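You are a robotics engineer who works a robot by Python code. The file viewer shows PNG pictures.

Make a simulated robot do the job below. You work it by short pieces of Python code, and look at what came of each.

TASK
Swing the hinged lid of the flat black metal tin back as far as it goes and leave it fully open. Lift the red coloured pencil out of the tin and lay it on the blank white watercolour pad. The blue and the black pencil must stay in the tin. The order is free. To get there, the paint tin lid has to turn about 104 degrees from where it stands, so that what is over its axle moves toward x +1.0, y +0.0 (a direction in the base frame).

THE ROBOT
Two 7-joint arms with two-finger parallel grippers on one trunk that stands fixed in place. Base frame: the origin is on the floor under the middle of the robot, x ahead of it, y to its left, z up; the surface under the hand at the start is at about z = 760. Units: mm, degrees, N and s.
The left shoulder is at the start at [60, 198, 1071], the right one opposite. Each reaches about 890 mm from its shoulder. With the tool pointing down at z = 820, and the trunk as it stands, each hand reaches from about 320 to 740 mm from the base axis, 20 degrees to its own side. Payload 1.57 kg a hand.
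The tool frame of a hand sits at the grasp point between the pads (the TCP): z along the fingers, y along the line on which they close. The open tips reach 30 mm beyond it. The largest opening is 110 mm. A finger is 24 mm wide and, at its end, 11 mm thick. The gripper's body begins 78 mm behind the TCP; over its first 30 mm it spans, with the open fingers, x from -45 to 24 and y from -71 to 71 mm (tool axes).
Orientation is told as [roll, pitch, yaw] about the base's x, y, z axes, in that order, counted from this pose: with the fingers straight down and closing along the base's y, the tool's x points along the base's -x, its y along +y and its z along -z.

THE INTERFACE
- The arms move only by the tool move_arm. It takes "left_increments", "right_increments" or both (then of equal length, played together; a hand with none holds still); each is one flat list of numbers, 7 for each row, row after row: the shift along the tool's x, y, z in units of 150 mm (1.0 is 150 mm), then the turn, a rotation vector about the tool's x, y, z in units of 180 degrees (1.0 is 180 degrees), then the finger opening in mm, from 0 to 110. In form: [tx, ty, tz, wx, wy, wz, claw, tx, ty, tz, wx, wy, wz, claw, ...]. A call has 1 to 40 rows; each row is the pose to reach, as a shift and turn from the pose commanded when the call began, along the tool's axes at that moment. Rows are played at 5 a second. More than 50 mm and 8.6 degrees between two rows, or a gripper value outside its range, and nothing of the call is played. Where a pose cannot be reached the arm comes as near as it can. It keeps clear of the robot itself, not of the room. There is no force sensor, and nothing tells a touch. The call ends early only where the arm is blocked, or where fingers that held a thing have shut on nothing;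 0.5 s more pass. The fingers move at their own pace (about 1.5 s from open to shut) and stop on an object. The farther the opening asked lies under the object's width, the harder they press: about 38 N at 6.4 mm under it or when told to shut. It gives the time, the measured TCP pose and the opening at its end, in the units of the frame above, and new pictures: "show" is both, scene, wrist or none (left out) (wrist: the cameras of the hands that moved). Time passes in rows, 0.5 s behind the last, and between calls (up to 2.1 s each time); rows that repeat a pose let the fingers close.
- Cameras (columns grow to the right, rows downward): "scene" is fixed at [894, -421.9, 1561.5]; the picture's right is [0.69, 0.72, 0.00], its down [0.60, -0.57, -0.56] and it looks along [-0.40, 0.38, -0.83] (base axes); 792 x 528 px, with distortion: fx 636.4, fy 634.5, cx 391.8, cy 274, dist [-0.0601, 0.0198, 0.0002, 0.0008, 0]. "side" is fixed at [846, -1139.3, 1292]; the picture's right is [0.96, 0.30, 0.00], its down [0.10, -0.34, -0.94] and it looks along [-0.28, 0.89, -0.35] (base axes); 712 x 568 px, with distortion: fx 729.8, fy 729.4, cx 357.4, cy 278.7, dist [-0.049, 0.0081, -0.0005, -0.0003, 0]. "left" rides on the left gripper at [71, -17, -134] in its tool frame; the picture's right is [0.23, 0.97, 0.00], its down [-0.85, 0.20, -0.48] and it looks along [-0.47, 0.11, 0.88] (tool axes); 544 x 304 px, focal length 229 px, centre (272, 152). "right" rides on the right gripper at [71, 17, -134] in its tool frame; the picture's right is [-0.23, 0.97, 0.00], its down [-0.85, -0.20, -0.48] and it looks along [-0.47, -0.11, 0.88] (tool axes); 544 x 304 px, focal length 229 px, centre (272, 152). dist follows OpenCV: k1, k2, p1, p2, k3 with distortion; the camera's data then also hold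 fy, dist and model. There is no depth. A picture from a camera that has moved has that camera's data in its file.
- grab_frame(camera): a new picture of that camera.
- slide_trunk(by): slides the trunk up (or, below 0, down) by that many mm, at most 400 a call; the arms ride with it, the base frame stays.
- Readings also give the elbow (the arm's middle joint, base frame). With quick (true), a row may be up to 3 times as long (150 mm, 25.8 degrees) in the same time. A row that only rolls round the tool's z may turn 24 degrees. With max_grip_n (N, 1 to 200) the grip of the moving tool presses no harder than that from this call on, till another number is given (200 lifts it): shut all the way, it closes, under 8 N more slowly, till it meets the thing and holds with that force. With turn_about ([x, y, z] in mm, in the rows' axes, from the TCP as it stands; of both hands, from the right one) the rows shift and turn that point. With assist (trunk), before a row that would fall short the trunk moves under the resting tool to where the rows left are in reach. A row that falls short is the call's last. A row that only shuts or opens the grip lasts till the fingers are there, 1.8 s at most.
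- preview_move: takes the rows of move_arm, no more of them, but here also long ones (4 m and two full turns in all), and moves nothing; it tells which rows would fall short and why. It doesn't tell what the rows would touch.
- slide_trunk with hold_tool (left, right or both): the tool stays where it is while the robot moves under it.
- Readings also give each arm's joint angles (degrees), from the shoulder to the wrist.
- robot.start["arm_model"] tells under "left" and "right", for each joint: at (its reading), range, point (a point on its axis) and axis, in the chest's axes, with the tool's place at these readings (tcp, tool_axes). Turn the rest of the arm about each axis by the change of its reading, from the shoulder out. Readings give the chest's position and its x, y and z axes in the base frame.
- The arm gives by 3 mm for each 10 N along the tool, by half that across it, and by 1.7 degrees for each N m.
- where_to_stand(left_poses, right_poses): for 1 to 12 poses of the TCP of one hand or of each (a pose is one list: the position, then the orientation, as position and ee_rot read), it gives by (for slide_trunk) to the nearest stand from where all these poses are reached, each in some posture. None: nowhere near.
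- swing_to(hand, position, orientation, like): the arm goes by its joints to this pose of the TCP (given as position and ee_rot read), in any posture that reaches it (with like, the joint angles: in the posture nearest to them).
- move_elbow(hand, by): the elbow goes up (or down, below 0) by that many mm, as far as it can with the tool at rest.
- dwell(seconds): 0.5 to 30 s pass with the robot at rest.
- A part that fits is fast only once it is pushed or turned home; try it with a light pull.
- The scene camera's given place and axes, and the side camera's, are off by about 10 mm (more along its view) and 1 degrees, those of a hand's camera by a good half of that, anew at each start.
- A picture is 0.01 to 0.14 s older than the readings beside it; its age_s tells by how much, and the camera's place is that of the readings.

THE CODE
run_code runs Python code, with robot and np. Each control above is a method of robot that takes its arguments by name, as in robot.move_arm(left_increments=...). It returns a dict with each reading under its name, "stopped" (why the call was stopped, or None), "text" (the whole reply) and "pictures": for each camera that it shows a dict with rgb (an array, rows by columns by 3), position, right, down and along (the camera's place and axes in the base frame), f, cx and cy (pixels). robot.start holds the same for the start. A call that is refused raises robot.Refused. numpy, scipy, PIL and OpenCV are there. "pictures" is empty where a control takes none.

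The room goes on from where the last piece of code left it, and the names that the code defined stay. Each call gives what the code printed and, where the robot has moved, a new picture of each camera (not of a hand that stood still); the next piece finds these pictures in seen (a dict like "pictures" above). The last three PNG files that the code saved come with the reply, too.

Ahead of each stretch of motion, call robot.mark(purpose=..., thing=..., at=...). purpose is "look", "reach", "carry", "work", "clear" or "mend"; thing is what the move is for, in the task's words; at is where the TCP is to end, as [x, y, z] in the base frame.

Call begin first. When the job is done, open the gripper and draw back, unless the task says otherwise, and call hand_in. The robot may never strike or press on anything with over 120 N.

Request:
begin()

```text
The code runs in /workdir/runs/start0.
time: 0.0
left_position: [498.8, 127.4, 1001.1]
left_ee_rot: [0.0, 0.1, 0.1]
left_gripper_width: 110.1
left_joint angles: [-20.7, 21.5, -5.5, 98.3, -18.8, 66.9, 23.9]
left_elbow: [194.9, 244.8, 1344.6]
right_position: [411.9, -210.7, 1078.6]
right_ee_rot: [0.0, 0.2, -0.1]
right_gripper_width: 110.2
right_joint angles: [-8.0, -1.3, 4.1, 109.4, -20.0, 77.1, 17.5]
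right_elbow: [90.1, -295.3, 1363.6]
trunk travel left (down, up): [-519.0, 71.0]
chest position: [1.5, -1.0, 1071.2]
chest axes: [[1.0, 0.0, -0.0014], [0.0, 1.0, 0.0002], [0.0014, -0.0002, 1.0]]
at 0 s; pictures: scene, right, left, side
```

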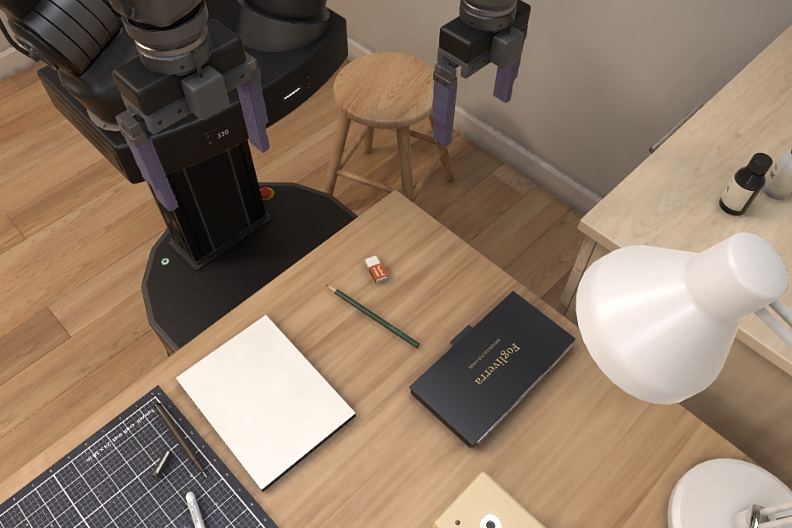

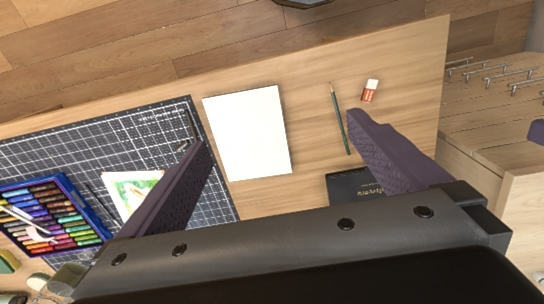

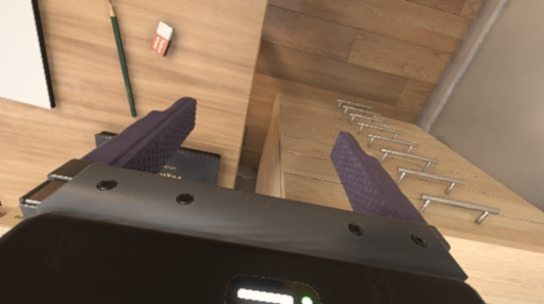

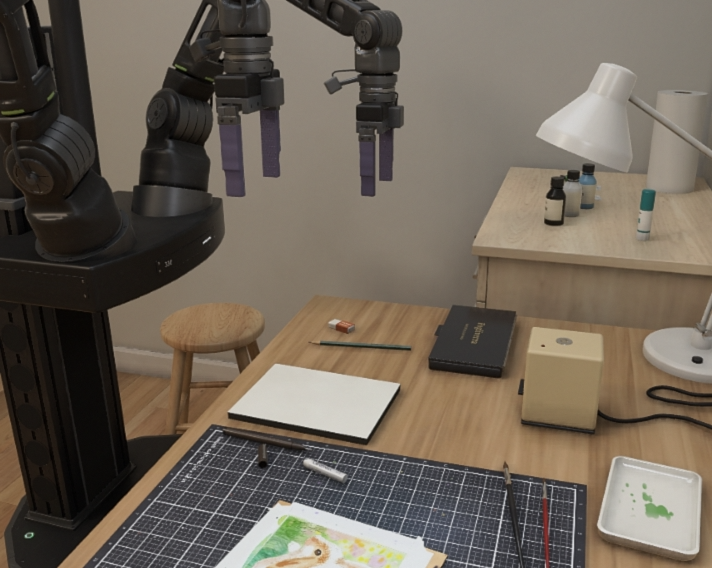

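```python
import numpy as np, cv2
from PIL import Image
S=robot.start
print(S.keys())
for k,v in S['pictures'].items():
    print(k,{a:(b if a!='rgb' else b.shape) for a,b in v.items()})
print(S['arm_model'])
def crop(pic,x0,y0,x1,y1,s,name):
    im=Image.fromarray(pic['rgb'] if isinstance(pic,dict) else pic).crop((x0,y0,x1,y1)).resize((int((x1-x0)*s),int((y1-y0)*s)),Image.BICUBIC); im.save(name)
crop(S['pictures']['scene'],390,270,600,470,5,'a.png')
crop(S['pictures']['side'],410,285,550,395,7,'b.png')
```

```text
dict_keys(['stopped', 'text', 'time', 'left_position', 'left_ee_rot', 'left_gripper_width', 'left_joint angles', 'left_elbow', 'right_position', 'right_ee_rot', 'right_gripper_width', 'right_joint angles', 'right_elbow', 'trunk travel left (down, up)', 'chest position', 'chest axes', 'pictures', 'arm_model'])
scene {'position': array([ 894. , -421.9, 1561.5]), 'right': array([0.6905, 0.7234, 0.    ]), 'down': array([ 0.6012, -0.5738, -0.5561]), 'along': array([-0.4023,  0.384 , -0.8311]), 'f': 636.4, 'cx': 391.8, 'cy': 274.0, 'fy': 634.5, 'dist': array([-0.0601,  0.0198,  0.0002,  0.0008,  0.    ]), 'model': 'radial', 'age_s': 0.041, 'rgb': (528, 792, 3)}
right {'position': array([ 339.8, -193.4, 1211.9]), 'right': array([2.258e-01, 9.742e-01, 4.000e-04]), 'down': array([ 0.8565, -0.1988,  0.4764]), 'along': array([ 0.4642, -0.1072, -0.8793]), 'f': 229.2, 'cx': 272.0, 'cy': 152.0, 'age_s': 0.023, 'rgb': (304, 544, 3)}
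left {'position': array([ 427.5,  109.5, 1134.9]), 'right': array([-2.270e-01,  9.738e-01,  9.000e-04]), 'down': array([0.8553, 0.1989, 0.4785]), 'along': array([ 0.4658,  0.1094, -0.8781]), 'f': 229.2, 'cx': 272.0, 'cy': 152.0, 'age_s': 0.048, 'rgb': (304, 544, 3)}
side {'position': array([  846. , -1139.3,  1292. ]), 'right': array([0.9551, 0.2963, 0.    ]), 'down': array([ 0.1041, -0.3354, -0.9363]), 'along': array([-0.2775,  0.8943, -0.3512]), 'f': 729.8, 'cx': 357.4, 'cy': 278.7, 'fy': 729.4, 'dist': array([-0.049 ,  0.0081, -0.0005, -0.0003,  0.    ]), 'model': 'radial', 'age_s': 0.027, 'rgb': (568, 712, 3)}
{'left': {'at': [-20.68, 21.54, -5.52, 98.28, -18.84, 66.93, 23.9], 'range': [[-129.0, 129.0], [-84.0, 118.0], [-147.0, 147.0], [2.0, 147.0], [-164.0, 164.0], [-81.0, 81.0], [-172.0, 172.0]], 'point': [[58.7, 143.7, -150.3], [58.5, 198.7, 0.3], [90.1, 216.9, 85.2], [196.4, 246.9, 273.8], [303.5, 212.2, 263.5], [495.3, 127.2, 174.6], [495.4, 127.2, 104.6]], 'axis': [[-0.0013, 0.3431, 0.9393], [0.3537, 0.8788, -0.3205], [-0.3422, -0.1974, -0.9187], [0.2683, 0.9165, -0.2968], [-0.8419, 0.3729, 0.3902], [0.4051, 0.9143, 0.0005], [-0.0018, 0.0003, 1.0]], 'slides': [False, False, False, False, False, False, False], 'tcp': [495.8, 127.2, -68.4], 'tool_axes': [[-1.0, 0.0, -0.0018], [0.0, 1.0, -0.0003], [0.0018, -0.0003, -1.0]]}, 'right': {'at': [-8.01, -1.34, 4.12, 109.41, -20.02, 77.09, 17.52], 'range': [[-129.0, 129.0], [-84.0, 118.0], [-147.0, 147.0], [2.0, 147.0], [-164.0, 164.0], [-81.0, 81.0], [-172.0, 172.0]], 'point': [[58.7, -143.2, -150.2], [58.5, -198.2, 0.4], [56.2, -230.1, 87.0], [86.2, -297.8, 292.7], [196.8, -275.8, 302.0], [408.6, -209.0, 251.5], [408.7, -209.0, 181.5]], 'axis': [[0.0013, 0.3427, -0.9395], [-0.1399, 0.9303, 0.3391], [-0.0245, -0.3457, 0.9381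], [-0.2106, 0.919, 0.3331], [0.9299, 0.2935, -0.2218], [-0.3012, 0.9536, -0.0007], [0.0018, -0.0002, -1.0]], 'slides': [False, False, False, False, False, False, False], 'tcp': [409.0, -209.0, 8.5], 'tool_axes': [[-1.0, -0.0001, -0.0018], [-0.0001, 1.0, -0.0002], [0.0018, -0.0002, -1.0]]}}
at 0 s; pictures: a.png, b.png
```

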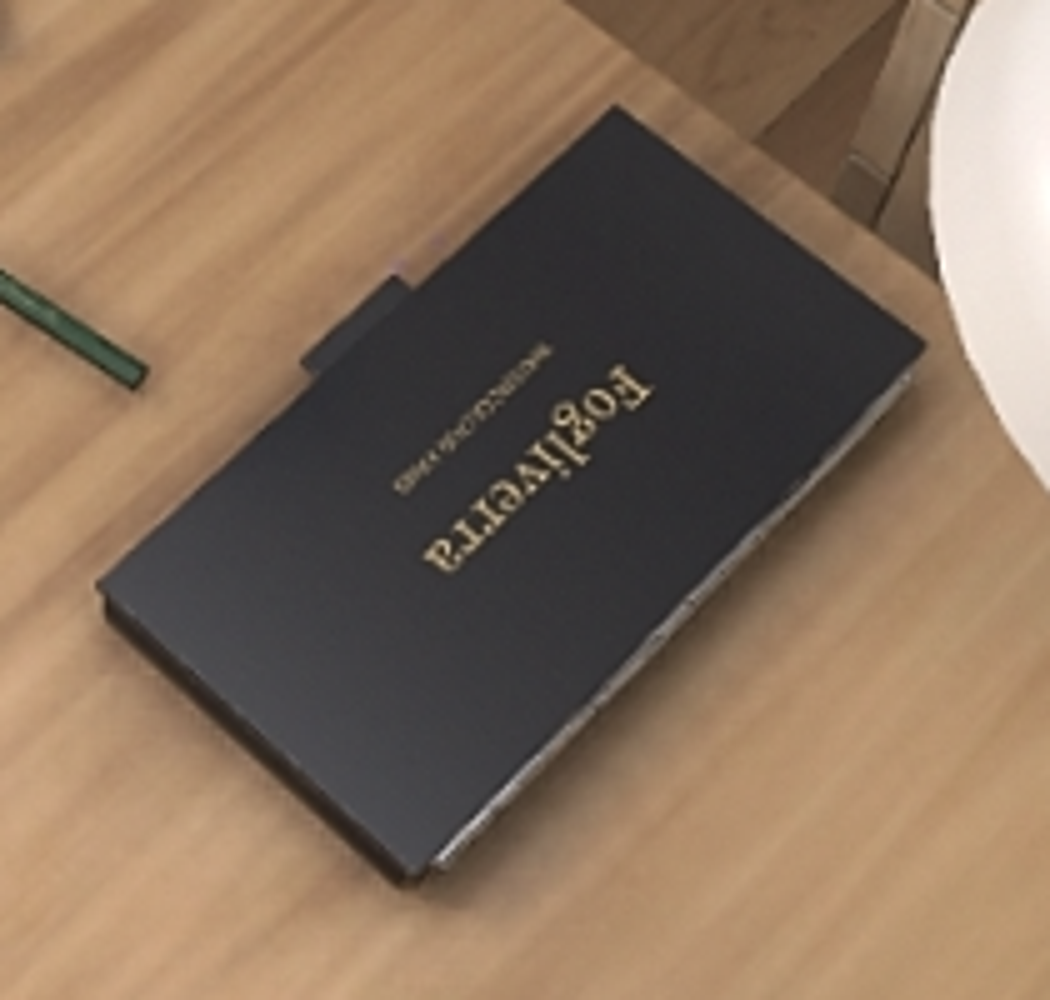

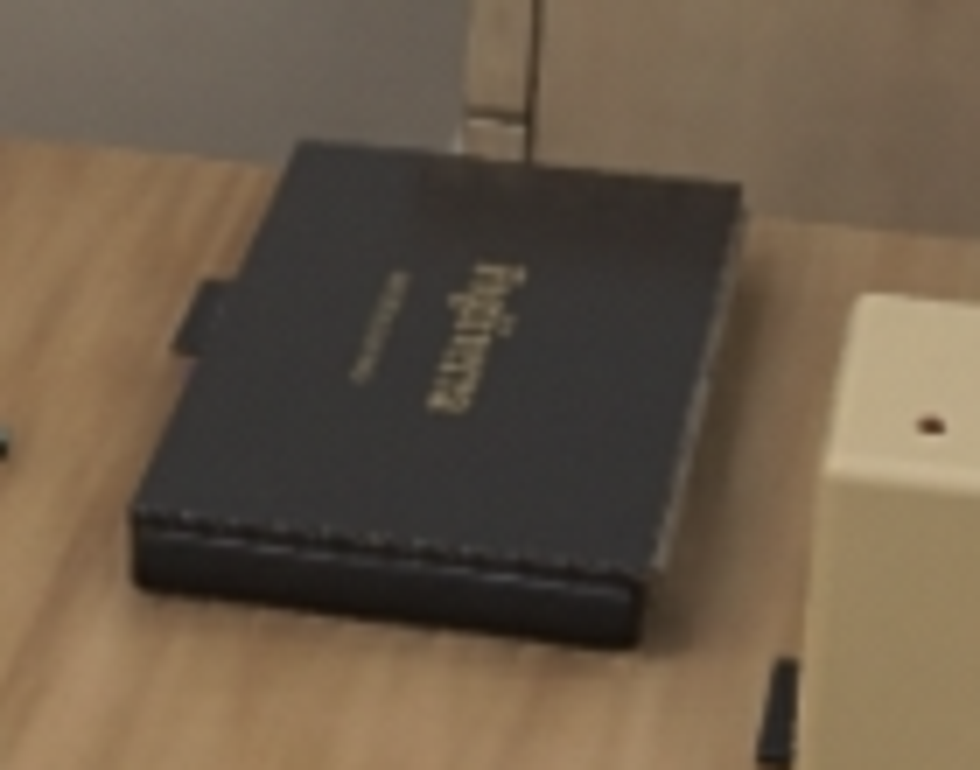

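```python
from scipy.spatial.transform import Rotation as Rot
def camR(p): return np.array([p['right'],p['down'],p['along']])
def Kof(p): return np.array([[p['f'],0,p['cx']],[0,p.get('fy',p['f']),p['cy']],[0,0,1]])
def ray(p,uv):
    d=p.get('dist',np.zeros(5))
    n=cv2.undistortPoints(np.array([[uv]],float),Kof(p),np.array(d,float))[0,0]
    v=camR(p).T@np.array([n[0],n[1],1]); return np.array(p['position'],float),v/np.linalg.norm(v)
def onz(p,uv,z):
    o,v=ray(p,uv); return o+v*(z-o[2])/v[2]
def proj(p,X):
    X=np.atleast_2d(np.array(X,float)); c=(X-p['position'])@camR(p).T
    return cv2.projectPoints(c,np.zeros(3),np.zeros(3),Kof(p),np.array(p.get('dist',np.zeros(5)),float))[0][:,0]
def tri(*obs):
    A=np.zeros((3,3));b=np.zeros(3);rs=[ray(p,uv) for p,uv in obs]
    for o,v in rs:
        M=np.eye(3)-np.outer(v,v);A+=M;b+=M@o
    X=np.linalg.solve(A,b); return X.round(1),[round(np.linalg.norm(np.cross(X-o,v)),1) for o,v in rs]
P=S['pictures'];sc=P['scene'];sd=P['side']
A=lambda x,y:(390+x/5-.5,270+y/5-.5); B=lambda x,y:(410+x/7-.5,285+y/7-.5)
pts={'nearR':(A(97,584),B(131,513)),'nearL':(A(617,103),B(299,141)),'farL':(A(927,346),B(742,184)),'farR':(A(410,872),B(647,571)),'tabR':(A(300,360),B(172,347)),'tabL':(A(395,273),B(205,281)),'botnearR':(A(105,620),B(137,588)),'botfarR':(A(403,888),B(638,649)),
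'pad1':((266,316),(276,364)),'pad2':((355,413),(400,383)),'pad3':((263,488),(367,439)),'pad4':((177,379),(229,413)),'gp tip':((326,285),(309,341)),'gp end':((418,346),(411,347)),'desk corner':((395,191),(316,295))}
for k,(a,b) in pts.items(): print(k,tri((sc,a),(sd,b)))
crop(P['left'],0,0,272,240,4,'a.png');crop(P['right'],190,60,460,230,4,'b.png')
```

```text
nearR (array([ 661.6, -173.9,  797.8]), [np.float64(4.5), np.float64(4.5)])
nearL (array([659.5,  35.4, 800.4]), [np.float64(4.4), np.float64(4.4)])
farL (array([769. ,  34.8, 803. ]), [np.float64(4.5), np.float64(4.5)])
farR (array([ 770.5, -172.9,  800.5]), [np.float64(4.2), np.float64(4.2)])
tabR (array([652.8, -88.2, 797.6]), [np.float64(4.5), np.float64(4.5)])
tabL (array([652.6, -49.8, 797.7]), [np.float64(4.3), np.float64(4.3)])
botnearR (array([ 664.3, -173.7,  779.9]), [np.float64(5.3), np.float64(5.3)])
botfarR (array([ 769.4, -170.9,  781.1]), [np.float64(3.9), np.float64(3.9)])
pad1 (array([ 443.5, -241.3,  786.8]), [np.float64(4.2), np.float64(4.2)])
pad2 (array([ 637.3, -246.9,  789.2]), [np.float64(5.1), np.float64(5.1)])
pad3 (array([ 631. , -391.1,  784.6]), [np.float64(4.8), np.float64(4.8)])
pad4 (array([ 438.1, -387.2,  785. ]), [np.float64(3.9), np.float64(3.9)])
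gp tip (array([ 460. , -144.8,  783.3]), [np.float64(4.6), np.float64(4.6)])
gp end (array([ 623. , -118.6,  784.2]), [np.float64(5.1), np.float64(5.1)])
desk corner (array([396.9,  56.2, 779.1]), [np.float64(3.7), np.float64(3.7)])
at 0 s; pictures: a.png, b.png
```

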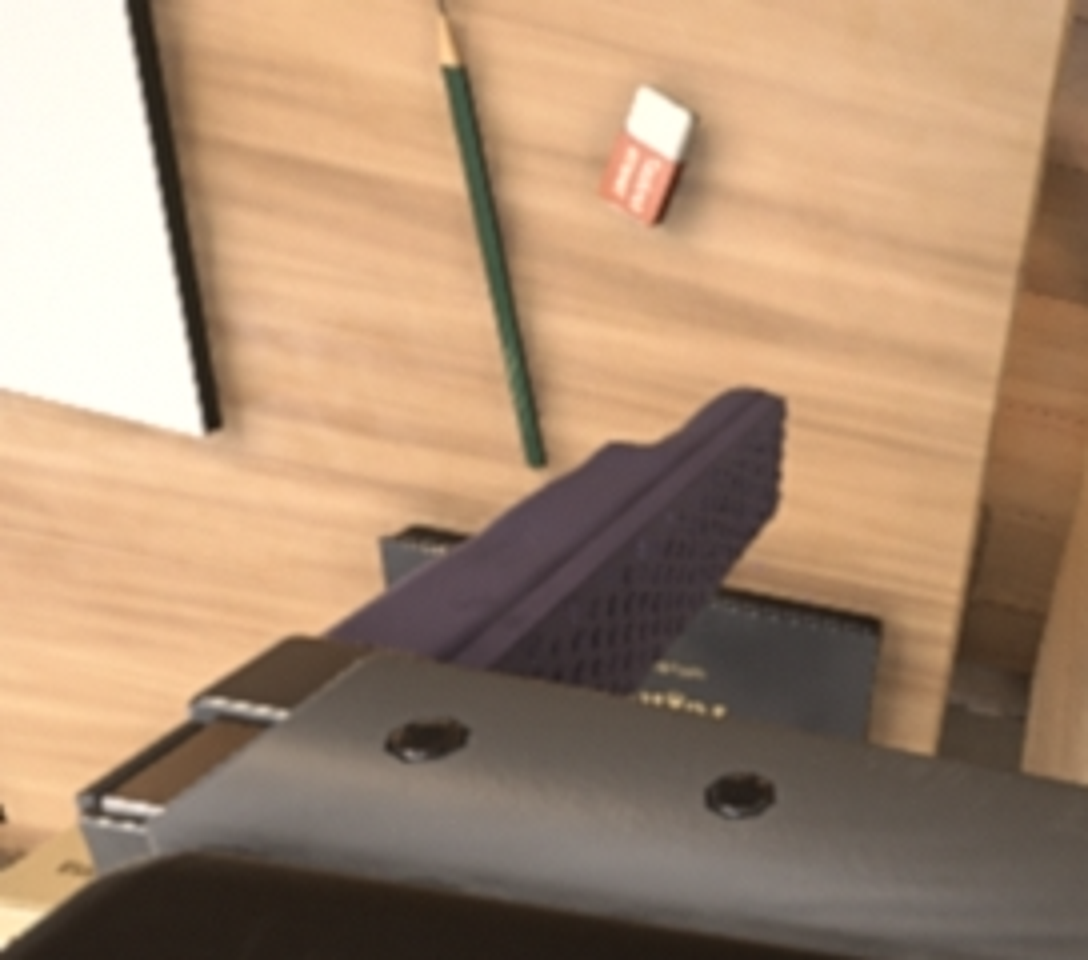

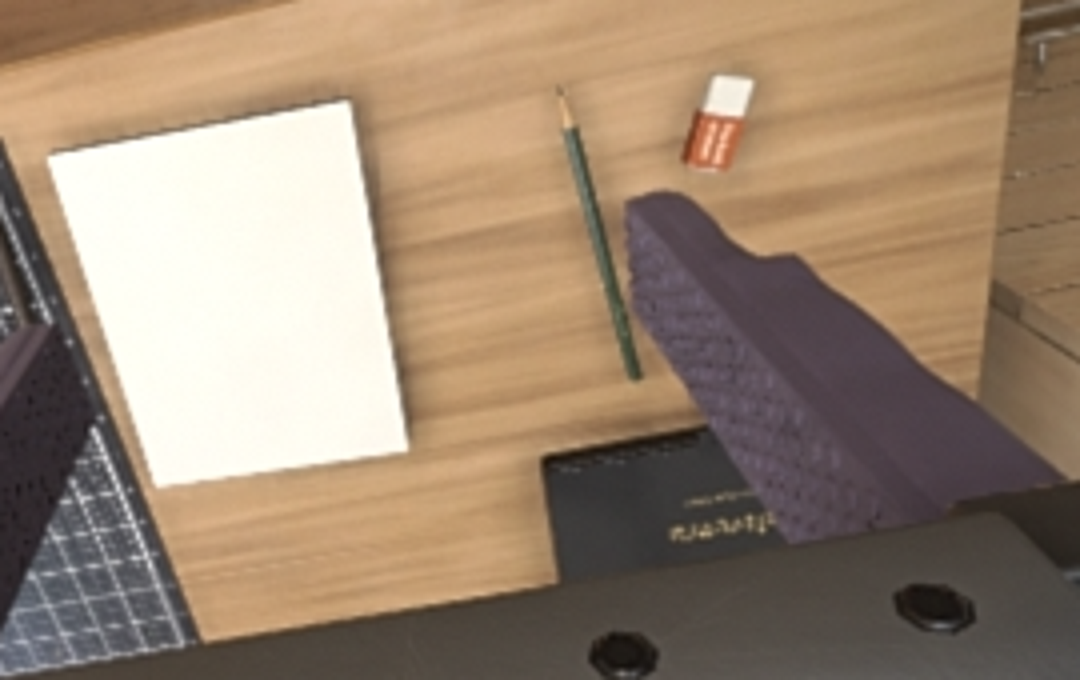

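```python
def Rtool(e): return Rot.from_euler('xyz',e,degrees=True).as_matrix()@np.diag([-1,1,-1])
def tipcorners(r,h,z=30):
    R=Rtool(r[h+'_ee_rot']);p=np.array(r[h+'_position']);w=r[h+'_gripper_width']/2
    return np.array([p+R@np.array([x,s*(w+t),z]) for s in(-1,1) for x,t in((-12,0),(12,0),(12,11),(-12,11))])
def cropm(pic,x0,y0,x1,y1,s,marks=None,gain=1.0,grid=0):
    a=cv2.resize(pic['rgb'][y0:y1,x0:x1],None,fx=s,fy=s,interpolation=cv2.INTER_CUBIC)
    if gain!=1: a=(255*(a/255.)**(1/gain)).astype(np.uint8)
    a=np.ascontiguousarray(a)
    if marks is not None:
        for u,v in proj(pic,marks): cv2.circle(a,(int((u+.5-x0)*s),int((v+.5-y0)*s)),2,(0,255,0),-1)
    return a
tc=np.vstack([tipcorners(S,'left'),tipcorners(S,'right')])
Image.fromarray(np.hstack([cropm(sc,130,90,290,230,5,tc,1.5),cropm(sc,410,30,540,170,5,tc,1.5)])).save('a.png')
Image.fromarray(cropm(sd,205,120,415,215,7,tc,1.5)).save('b.png')
Image.fromarray(np.vstack([cropm(P['left'],100,70,440,220,4,tc[:8],1.5),cropm(P['right'],100,70,440,220,4,tc[8:],1.5)])).save('c.png')
```

```text
at 0 s; pictures: a.png, b.png, c.png
```

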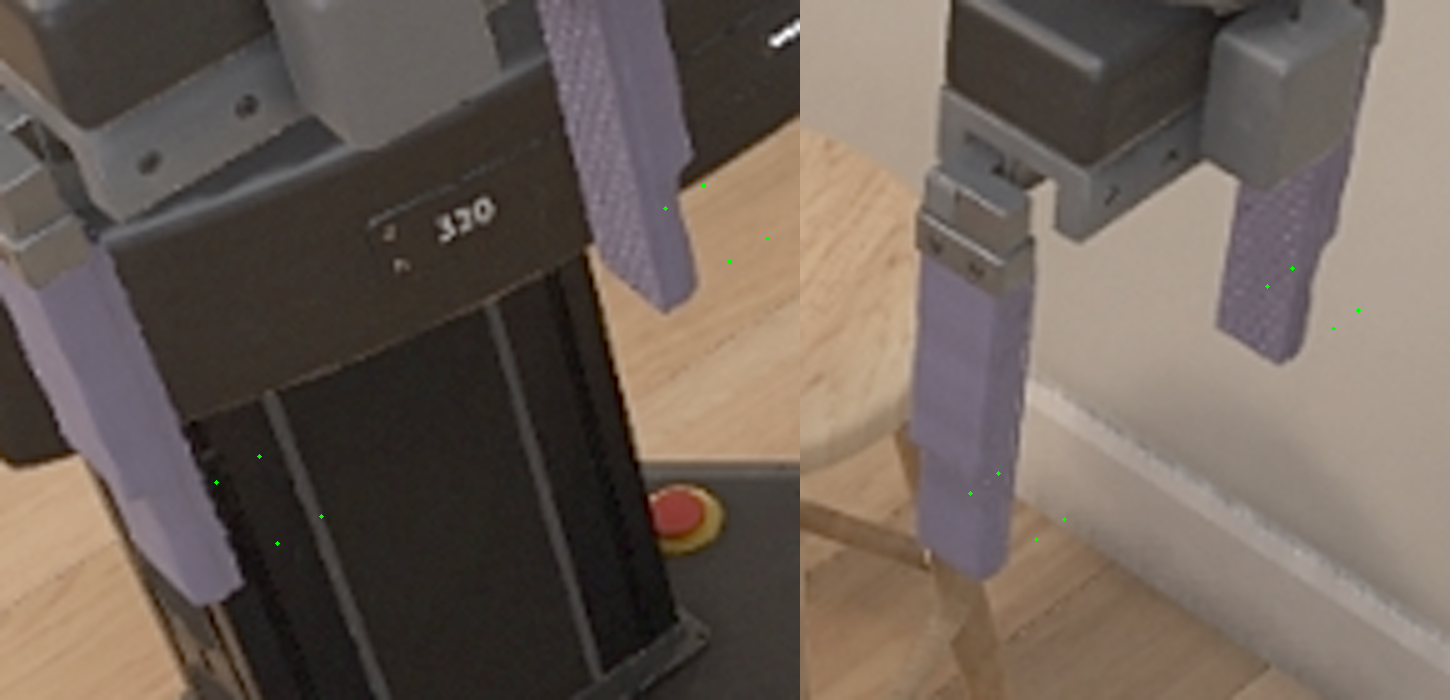

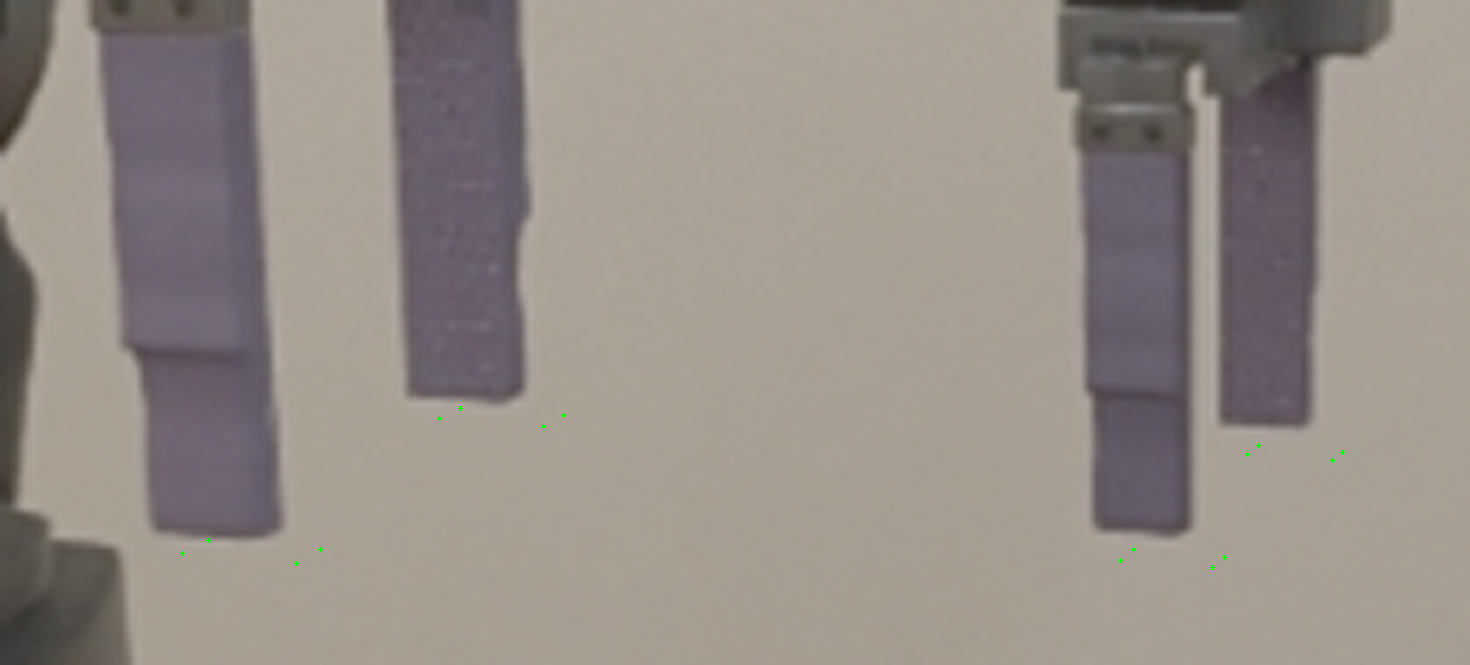

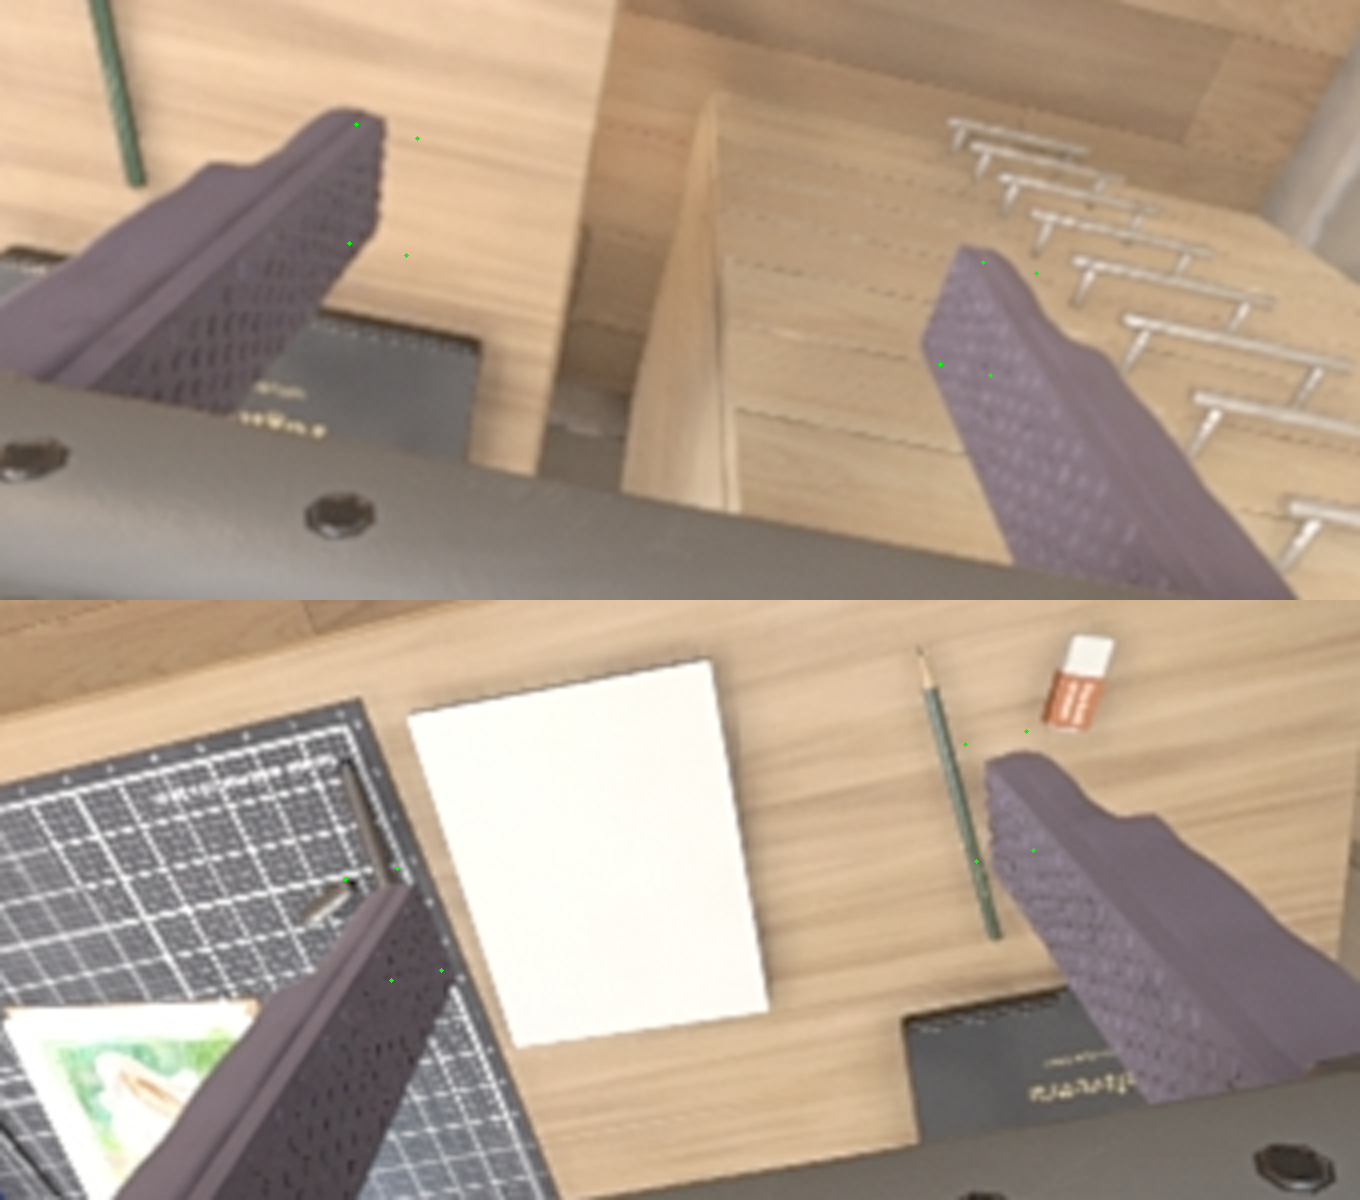

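```python
from scipy.optimize import least_squares
def C(x0,y0,s,ox=0,oy=0): return lambda x,y:(x0+(x-ox)/s-.5,y0+(y-oy)/s-.5)
for k in P: P[k]['name']=k
names=['scene','side','left','right']
def corr(p,d):
    q=dict(p);R=camR(p);R2=Rot.from_rotvec(np.radians(d[3:])).as_matrix()@R
    q['position']=np.array(p['position'])+R.T@d[:3];q['right'],q['down'],q['along']=R2;return q
L=tc[:8];Rr=tc[8:]
known=[]
c=C(130,90,5)
known+=[(sc,Rr[0],c(245,585)),(sc,Rr[3],c(202,610)),(sc,Rr[4],c(667,315)),(sc,Rr[5],c(603,262))]
c=C(410,30,5,800)
known+=[(sc,L[0],c(1008,562)),(sc,L[3],c(982,582)),(sc,L[4],c(1281,366)),(sc,L[5],c(1216,326))]
c=C(205,120,7)
known+=[(sd,Rr[2],c(150,529)),(sd,Rr[0],c(284,525)),(sd,Rr[5],c(408,396)),(sd,Rr[7],c(528,392)),(sd,L[2],c(1092,528)),(sd,L[0],c(1192,526)),(sd,L[5],c(1221,423)),(sd,L[7],c(1313,421))]
c=C(100,70,4);lf=P['left'];rt=P['right']
known+=[(lf,L[1],c(386,120)),(lf,L[0],c(377,232)),(lf,L[5],c(962,245)),(lf,L[4],c(921,345))]
c=C(100,70,4,0,600)
known+=[(rt,Rr[1],c(416,886)),(rt,Rr[5],c(986,763)),(rt,Rr[4],c(997,876))]
obs={k:[(sc,a),(sd,b)] for k,(a,b) in pts.items()}
cl=C(0,0,4);cr=C(190,60,4)
obs['gp end']+=[(lf,cl(537,465)),(rt,cr(634,379))]
obs['gp tip']+=[(rt,cr(559,86))]
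obs['pad2']+=[(lf,cl(205,434)),(rt,cr(409,450))]
obs['pad1']+=[(rt,cr(350,100))];obs['pad3']+=[(rt,cr(157,487))];obs['pad4']+=[(rt,cr(48,157))]
obs['nearR']+=[(lf,cl(381,537)),(rt,cr(541,468))]
obs['nearL']+=[(lf,cl(881,634))]
obs['desk corner']+=[(rt,(449,14))]
Image.fromarray(cropm(sc,160,240,440,500,5)).save('a.png')
Image.fromarray(cropm(sd,215,285,425,450,6)).save('b.png')
def BA(verbose=True):
    keys=list(obs);X0=np.array([tri(*obs[k])[0] for k in keys])
    def res(v):
        D=dict(zip(names,v[:24].reshape(4,6)));X=v[24:].reshape(-1,3);r=[]
        for n in names:
            s=1 if n in('scene','side') else .55
            r+=list(D[n]/(s*np.array([6,6,10,.6,.6,.6])))
        for p,x,uv in known: r+=list((proj(corr(p,D[p['name']]),x)[0]-uv)/.7)
        for k,x in zip(keys,X):
            for p,uv in obs[k]: r+=list((proj(corr(p,D[p['name']]),x)[0]-uv)/.6)
        return np.array(r)
    o=least_squares(res,np.r_[np.zeros(24),X0.ravel()],loss='soft_l1',f_scale=2)
    D=dict(zip(names,o.x[:24].reshape(4,6)));X=dict(zip(keys,o.x[24:].reshape(-1,3)))
    if verbose:
        for n in names: print(n,D[n].round(2))
        for k in keys: print(k,X[k].round(1),[np.linalg.norm(proj(corr(p,D[p['name']]),X[k])[0]-uv).round(1).item() for p,uv in obs[k]])
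        print([np.linalg.norm(proj(corr(p,D[p['name']]),x)[0]-uv).round(1).item() for p,x,uv in known])
    return D,X
D,X=BA()
```

```text
scene [ 2.66 -4.09 10.98 -0.71 -0.69 -0.72]
side [ 1.08  2.15  4.59  0.22 -0.2  -0.69]
left [7.33 3.03 1.58 0.21 0.74 0.07]
right [-2.3  -3.25  0.67 -0.    0.42  0.08]
nearR [ 655.2 -147.7  777.6] [0.2, 0.2, 0.5, 1.0]
nearL [655.   68.4 778.5] [0.3, 0.1, 0.3]
farL [767.5  66.9 779.7] [0.1, 0.2]
farR [ 766.6 -148.5  779.7] [0.5, 0.6]
tabR [647.  -59.  776.7] [0.0, 0.0]
tabL [647.1 -19.2 776.4] [0.1, 0.1]
botnearR [ 657.9 -147.1  759.1] [0.4, 0.4]
botfarR [ 765.2 -146.1  759.5] [0.7, 0.9]
pad1 [ 430.2 -211.3  766.8] [0.5, 0.3, 0.6]
pad2 [ 629.3 -220.8  768.3] [0.6, 0.5, 0.4, 0.4]
pad3 [ 621.9 -369.2  766.1] [0.5, 0.4, 0.8]
pad4 [ 423.5 -360.9  765.8] [0.1, 0.1, 0.3]
gp tip [ 447.7 -112.7  762.5] [0.5, 0.4, 0.3]
gp end [615.6 -88.9 762.1] [0.5, 0.6, 0.5, 0.3]
desk corner [384.   96.8 757. ] [0.4, 0.1, 0.3]
[1.0, 0.3, 1.0, 1.1, 0.8, 0.5, 0.4, 0.7, 0.4, 0.4, 0.5, 0.6, 0.2, 0.6, 0.4, 0.3, 0.9, 1.1, 0.6, 0.7, 0.4, 0.4, 0.6]
at 0 s; pictures: a.png, b.png
```

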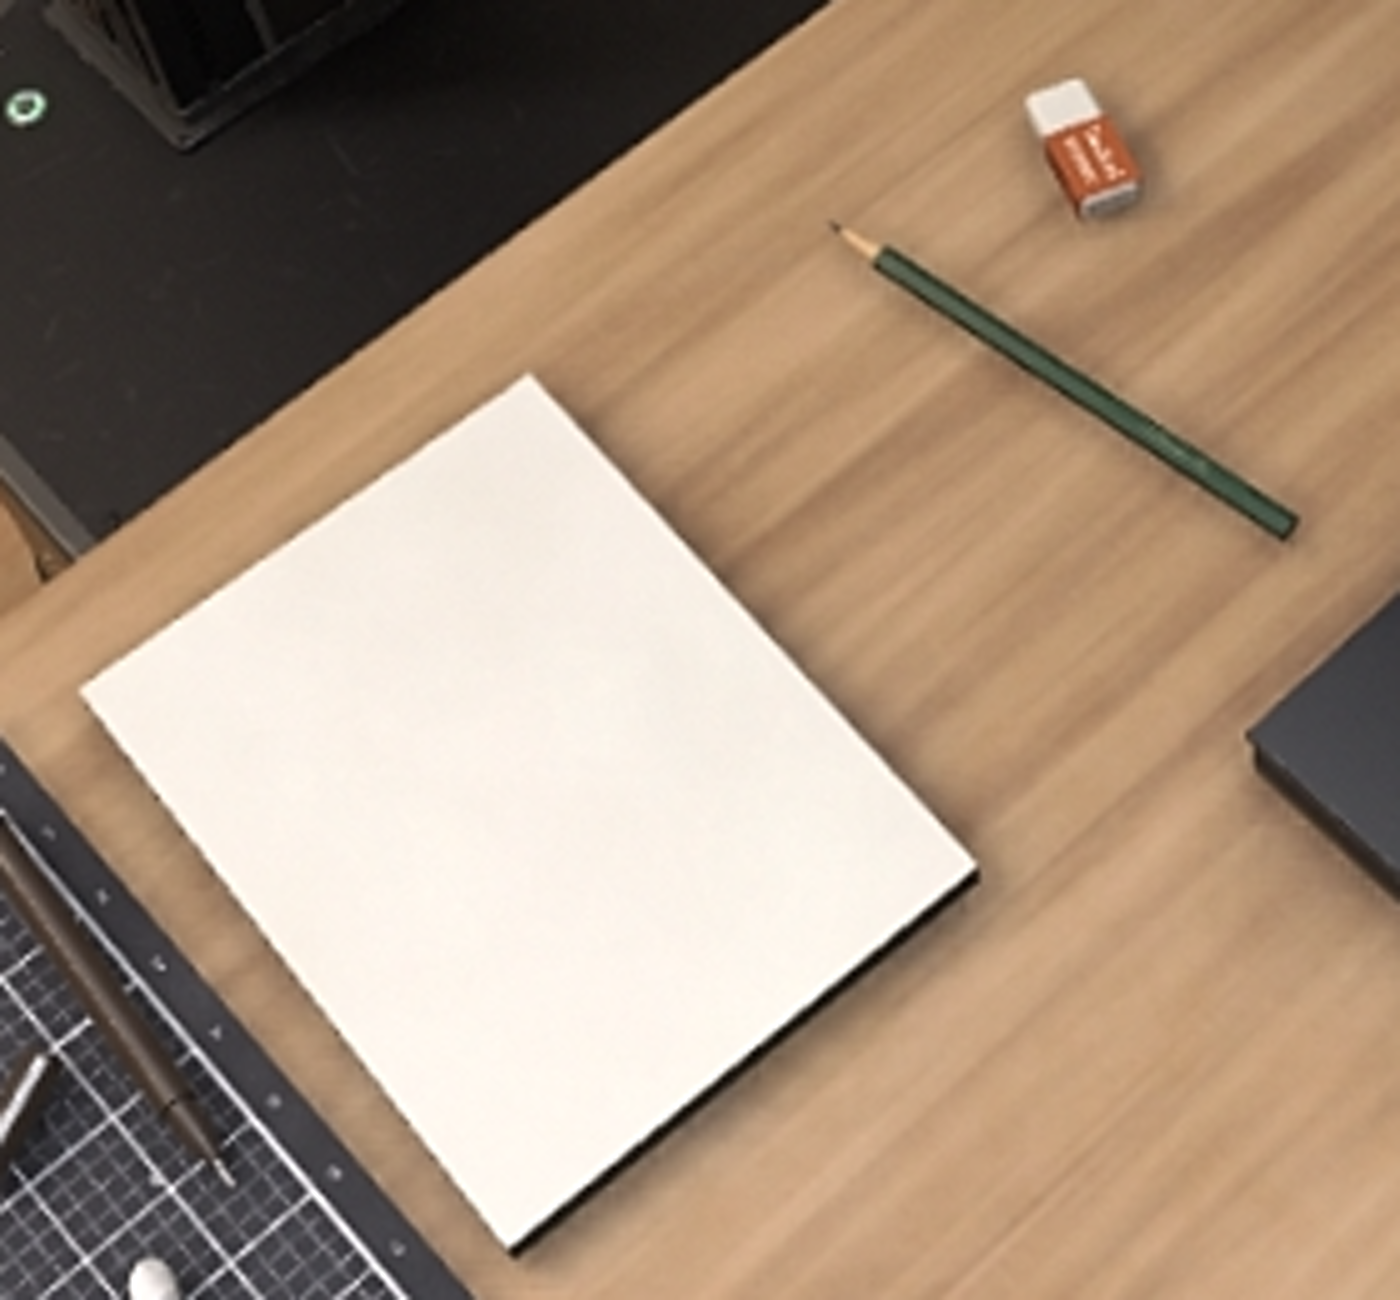

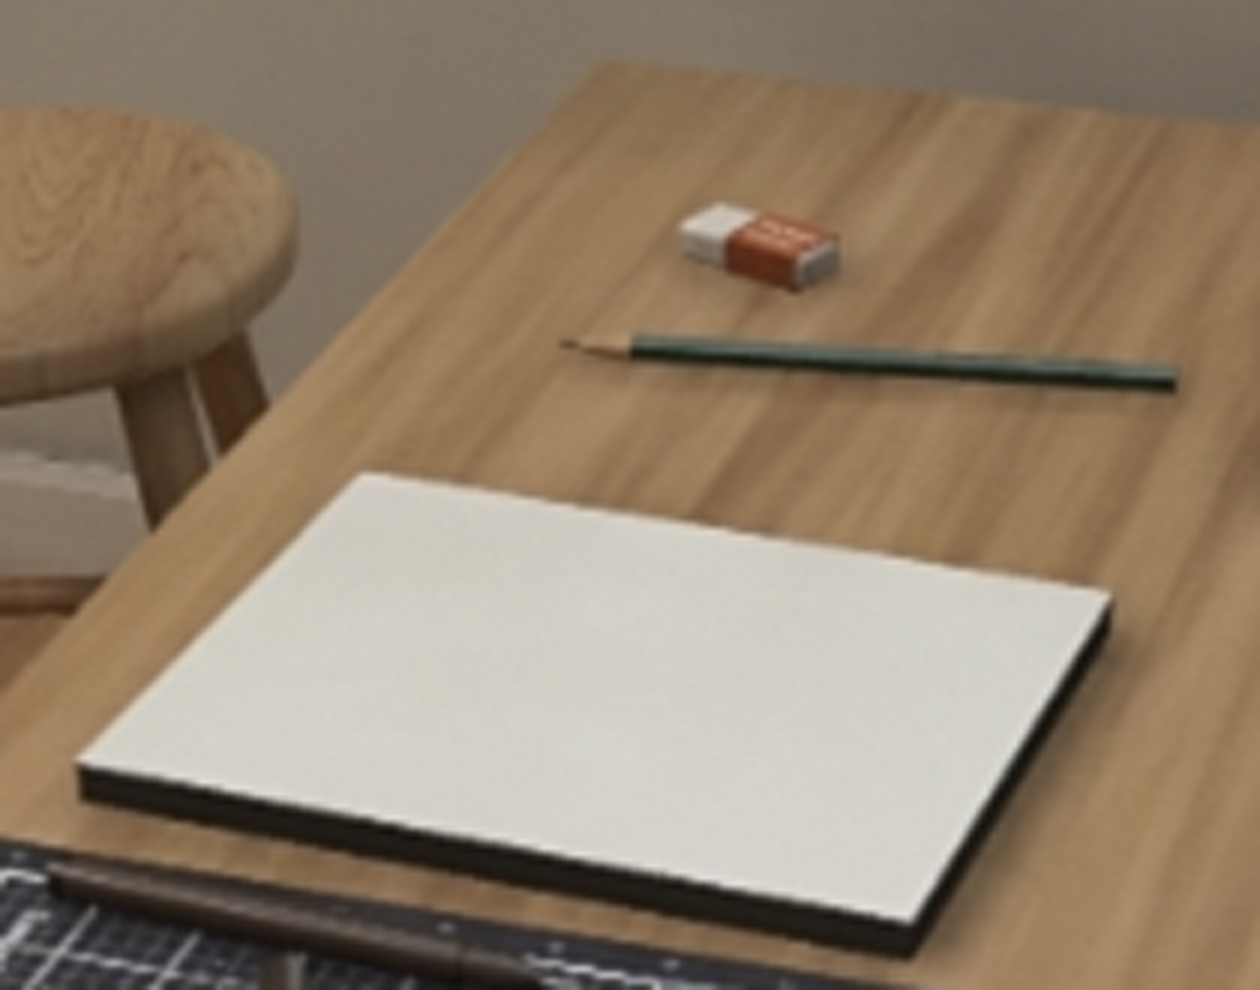

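```python
ca=C(160,240,5);cb=C(215,285,6)
for k,a,b in [('pad1',(529,372),(360,472)),('pad2',(979,864),(1113,591)),('pad3',(511,1249),(913,923)),('pad4',(80,690),(76,764)),('gp tip',(828,222),(556,344)),('gp end',(1291,529),(1177,379))]:
    obs[k][0]=(sc,ca(*a));obs[k][1]=(sd,cb(*b))
obs['gp neck']=[(sc,ca(881,256)),(sd,cb(633,347)),(lf,cl(453,66)),(rt,cr(571,127))]
D,X=BA()
cc=lambda p,n=None: corr(p,D[n or p['name']])
sc2,sd2=cc(sc),cc(sd)
print('lamp top',tri((sc2,(757,262)),(sd2,(617,67))))
print('shade centre',tri((sc2,(652,326)),(sd2,(585,153))))
print('shade edge',tri((sc2,(580,290)),(sd2,(537,135))))
print('sharpener',tri((sc2,(484,472)),(sd2,(532,327))))
Image.fromarray(cropm(sc,435,310,495,360,16,None,2)).save('a.png')
Image.fromarray(cropm(sd,420,315,520,385,12,None,2)).save('b.png')
Image.fromarray(cropm(sc,400,380,520,460,10,None,2)).save('c.png')
```

```text
scene [ 0.81 -5.46 11.59 -0.62 -0.82 -0.69]
side [ 0.26  1.63  6.33  0.23 -0.25 -0.59]
left [7.36 3.39 1.3  0.11 0.74 0.12]
right [-2.21 -3.03 -0.14 -0.06  0.47  0.09]
nearR [ 655.3 -147.6  778. ] [0.1, 0.4, 0.3, 1.3]
nearL [655.1  68.5 778.8] [0.4, 0.1, 0.5]
farL [767.7  66.4 780.8] [0.2, 0.2]
farR [ 766.7 -148.7  780.8] [0.5, 0.6]
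tabR [647.4 -59.3 777.6] [0.0, 0.0]
tabL [647.5 -19.6 777.3] [0.1, 0.1]
botnearR [ 658.2 -147.3  760.1] [0.4, 0.5]
botfarR [ 765.4 -146.3  760.7] [0.6, 0.9]
pad1 [ 428.7 -210.9  768.7] [0.0, 0.3, 0.4]
pad2 [ 629.2 -220.3  769. ] [0.3, 0.3, 0.3, 0.1]
pad3 [ 622.3 -370.6  768.2] [0.1, 0.1, 0.2]
pad4 [ 421.9 -360.9  767.9] [0.1, 0.3, 0.6]
gp tip [ 446.1 -112.7  762. ] [0.2, 0.6, 0.4]
gp end [615.2 -88.8 762.2] [0.3, 0.2, 0.3, 0.4]
desk corner [383.9  97.6 756.3] [0.6, 0.4, 0.3]
gp neck [ 467.1 -109.   762. ] [0.5, 0.5, 0.5, 0.2]
[0.9, 0.3, 0.9, 1.1, 0.8, 0.5, 0.3, 0.6, 0.5, 0.3, 0.7, 0.6, 0.2, 0.6, 0.4, 0.2, 1.0, 1.1, 0.6, 0.8, 0.6, 0.1, 0.7]
lamp top (array([ 886.9,  -58.2, 1206. ]), [np.float64(0.1), np.float64(0.1)])
shade centre (array([ 855.2,  -67.4, 1088.6]), [np.float64(0.7), np.float64(0.7)])
shade edge (array([ 792.2, -100.4, 1115.7]), [np.float64(2.6), np.float64(2.6)])
sharpener (array([ 809.1, -192.8,  868.8]), [np.float64(1.2), np.float64(1.2)])
at 0 s; pictures: a.png, b.png, c.png
```

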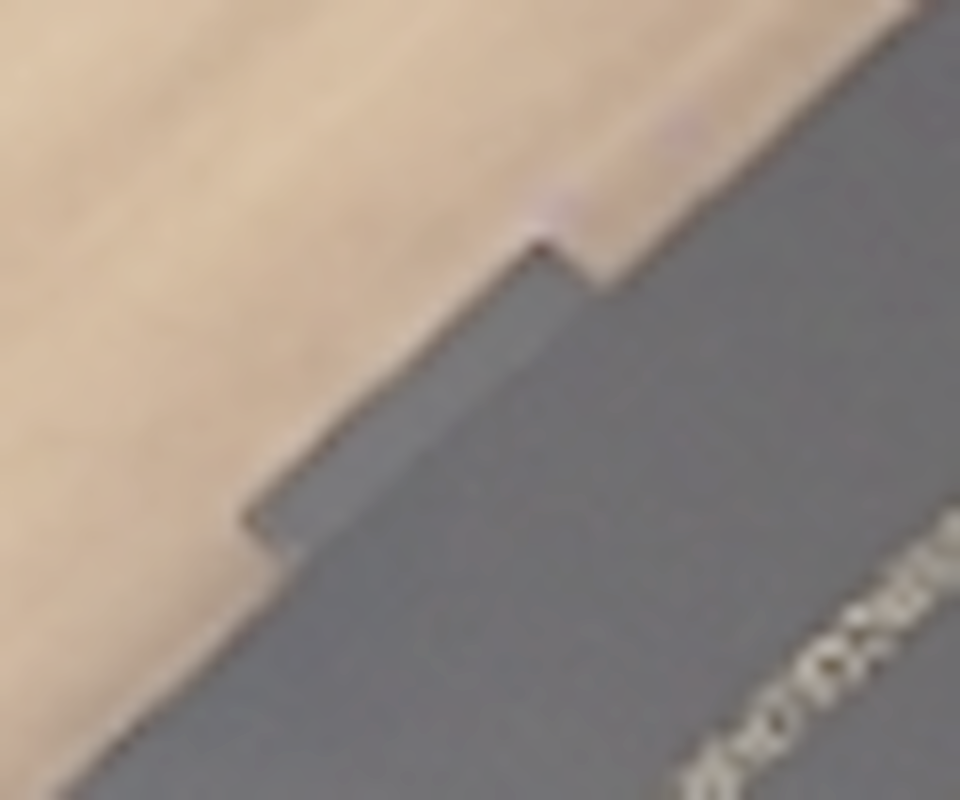

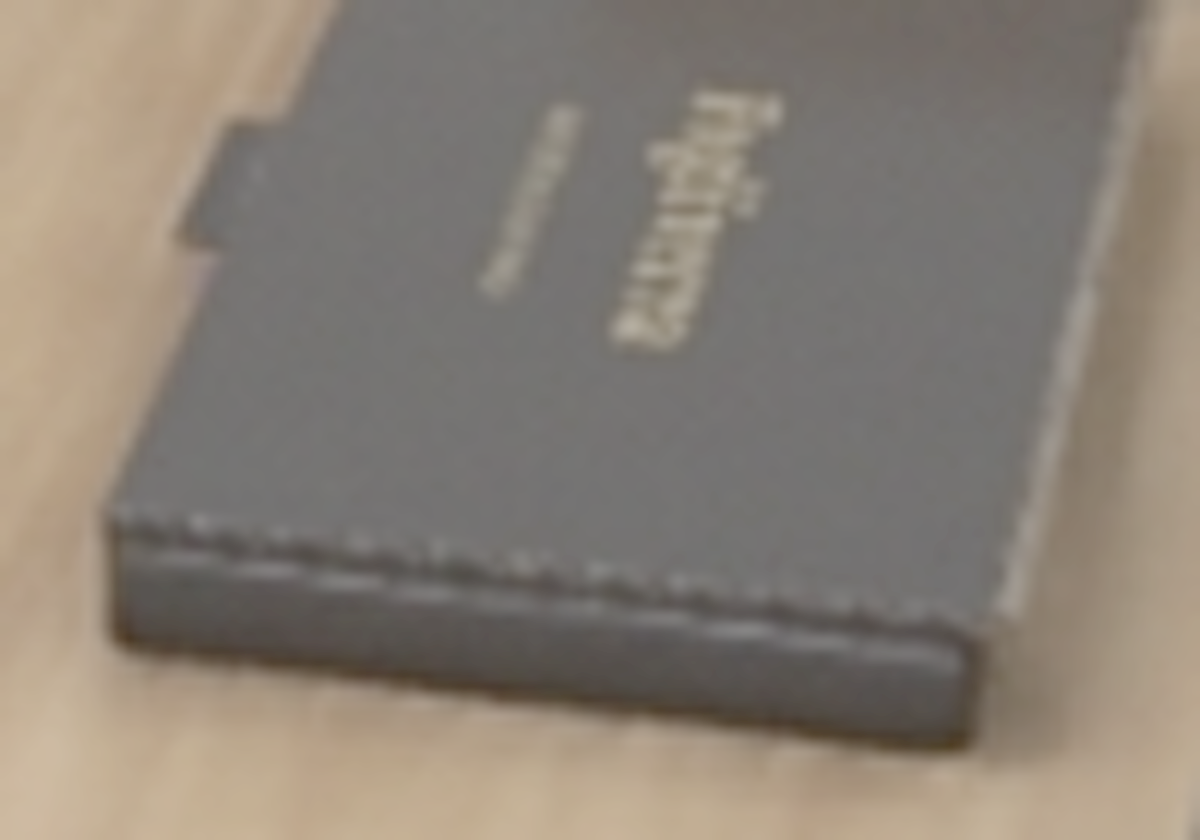

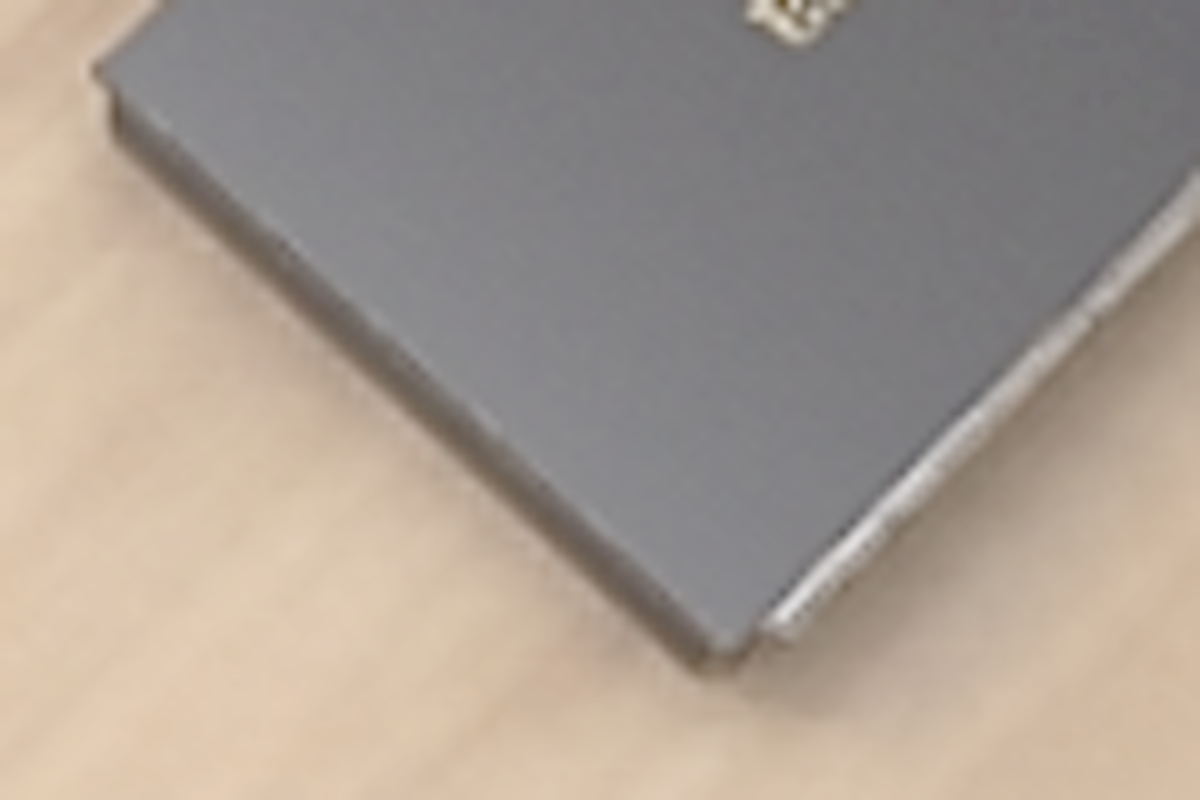

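```python
from scipy.spatial.transform import Slerp
last=S
def pose(r=None,h='right'):
    r=r or last; return np.array(r[h+'_position'],float),Rtool(r[h+'_ee_rot'])
def Rhook(th,s=1):
    t=np.radians(th);z=np.array([np.cos(t),0,-np.sin(t)]);x=np.array([0,-s,0.]);return np.c_[x,np.cross(z,x),z]
def eul(R): return Rot.from_matrix(R@np.diag([-1,1,-1])).as_euler('xyz',degrees=True)
def rows(seq,base=None):
    p0,R0=base or pose();out=[]
    for p,R,w in seq: out+=list(R0.T@(np.array(p)-p0)/150)+list(Rot.from_matrix(R0.T@R).as_rotvec()/np.pi)+[w]
    return [float(v) for v in out]
W=30
def hook(tip,th,s=1,w=W):
    R=Rhook(th,s);return (np.array(tip,float)-R@np.array([0,s*w/2,30]),R,w)
for s in(1,-1):
    seq=[hook([620,-39.5,795],35,s),hook([653,-39.5,771],35,s),hook([687,-39.5,860],42,s),hook([797,-39.5,890],55,s),hook([690,-39.5,860],80,s),hook([690,-39.5,763],90,s),(np.array([560,-250,850]),Rtool([0,0,0]),8),(np.array([526,-290,800]),Rtool([0,0,0]),8)]
    r=robot.preview_move(right_increments=rows(seq));print(s,r)
    print(robot.where_to_stand(right_poses=[list(p)+list(eul(R)) for p,R,w in seq])['text'])
```

```text
1 {'stopped': None, 'text': 'right hand would fall short: row 6 (row 6: joint 6 at its end (1 is at the shoulder); short by 36.0 mm and 4.0 degrees; another posture of the arm reaches the last pose; with assist the robot looks for a place from which the rows are in reach)', 'right hand would fall short': 'row 6 (row 6: joint 6 at its end (1 is at the shoulder); short by 36.0 mm and 4.0 degrees; another posture of the arm reaches the last pose; with assist the robot looks for a place from which the rows are in reach)', 'pictures': {}}
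by: None
-1 {'stopped': None, 'text': 'right hand would fall short: row 6 (row 6: joint 6 at its end (1 is at the shoulder); short by 36.0 mm and 4.0 degrees; another posture of the arm reaches the last pose; with assist the robot looks for a place from which the rows are in reach)', 'right hand would fall short': 'row 6 (row 6: joint 6 at its end (1 is at the shoulder); short by 36.0 mm and 4.0 degrees; another posture of the arm reaches the last pose; with assist the robot looks for a place from which the rows are in reach)', 'pictures': {}}
by: None
at 0 s; pictures: scene, side
```

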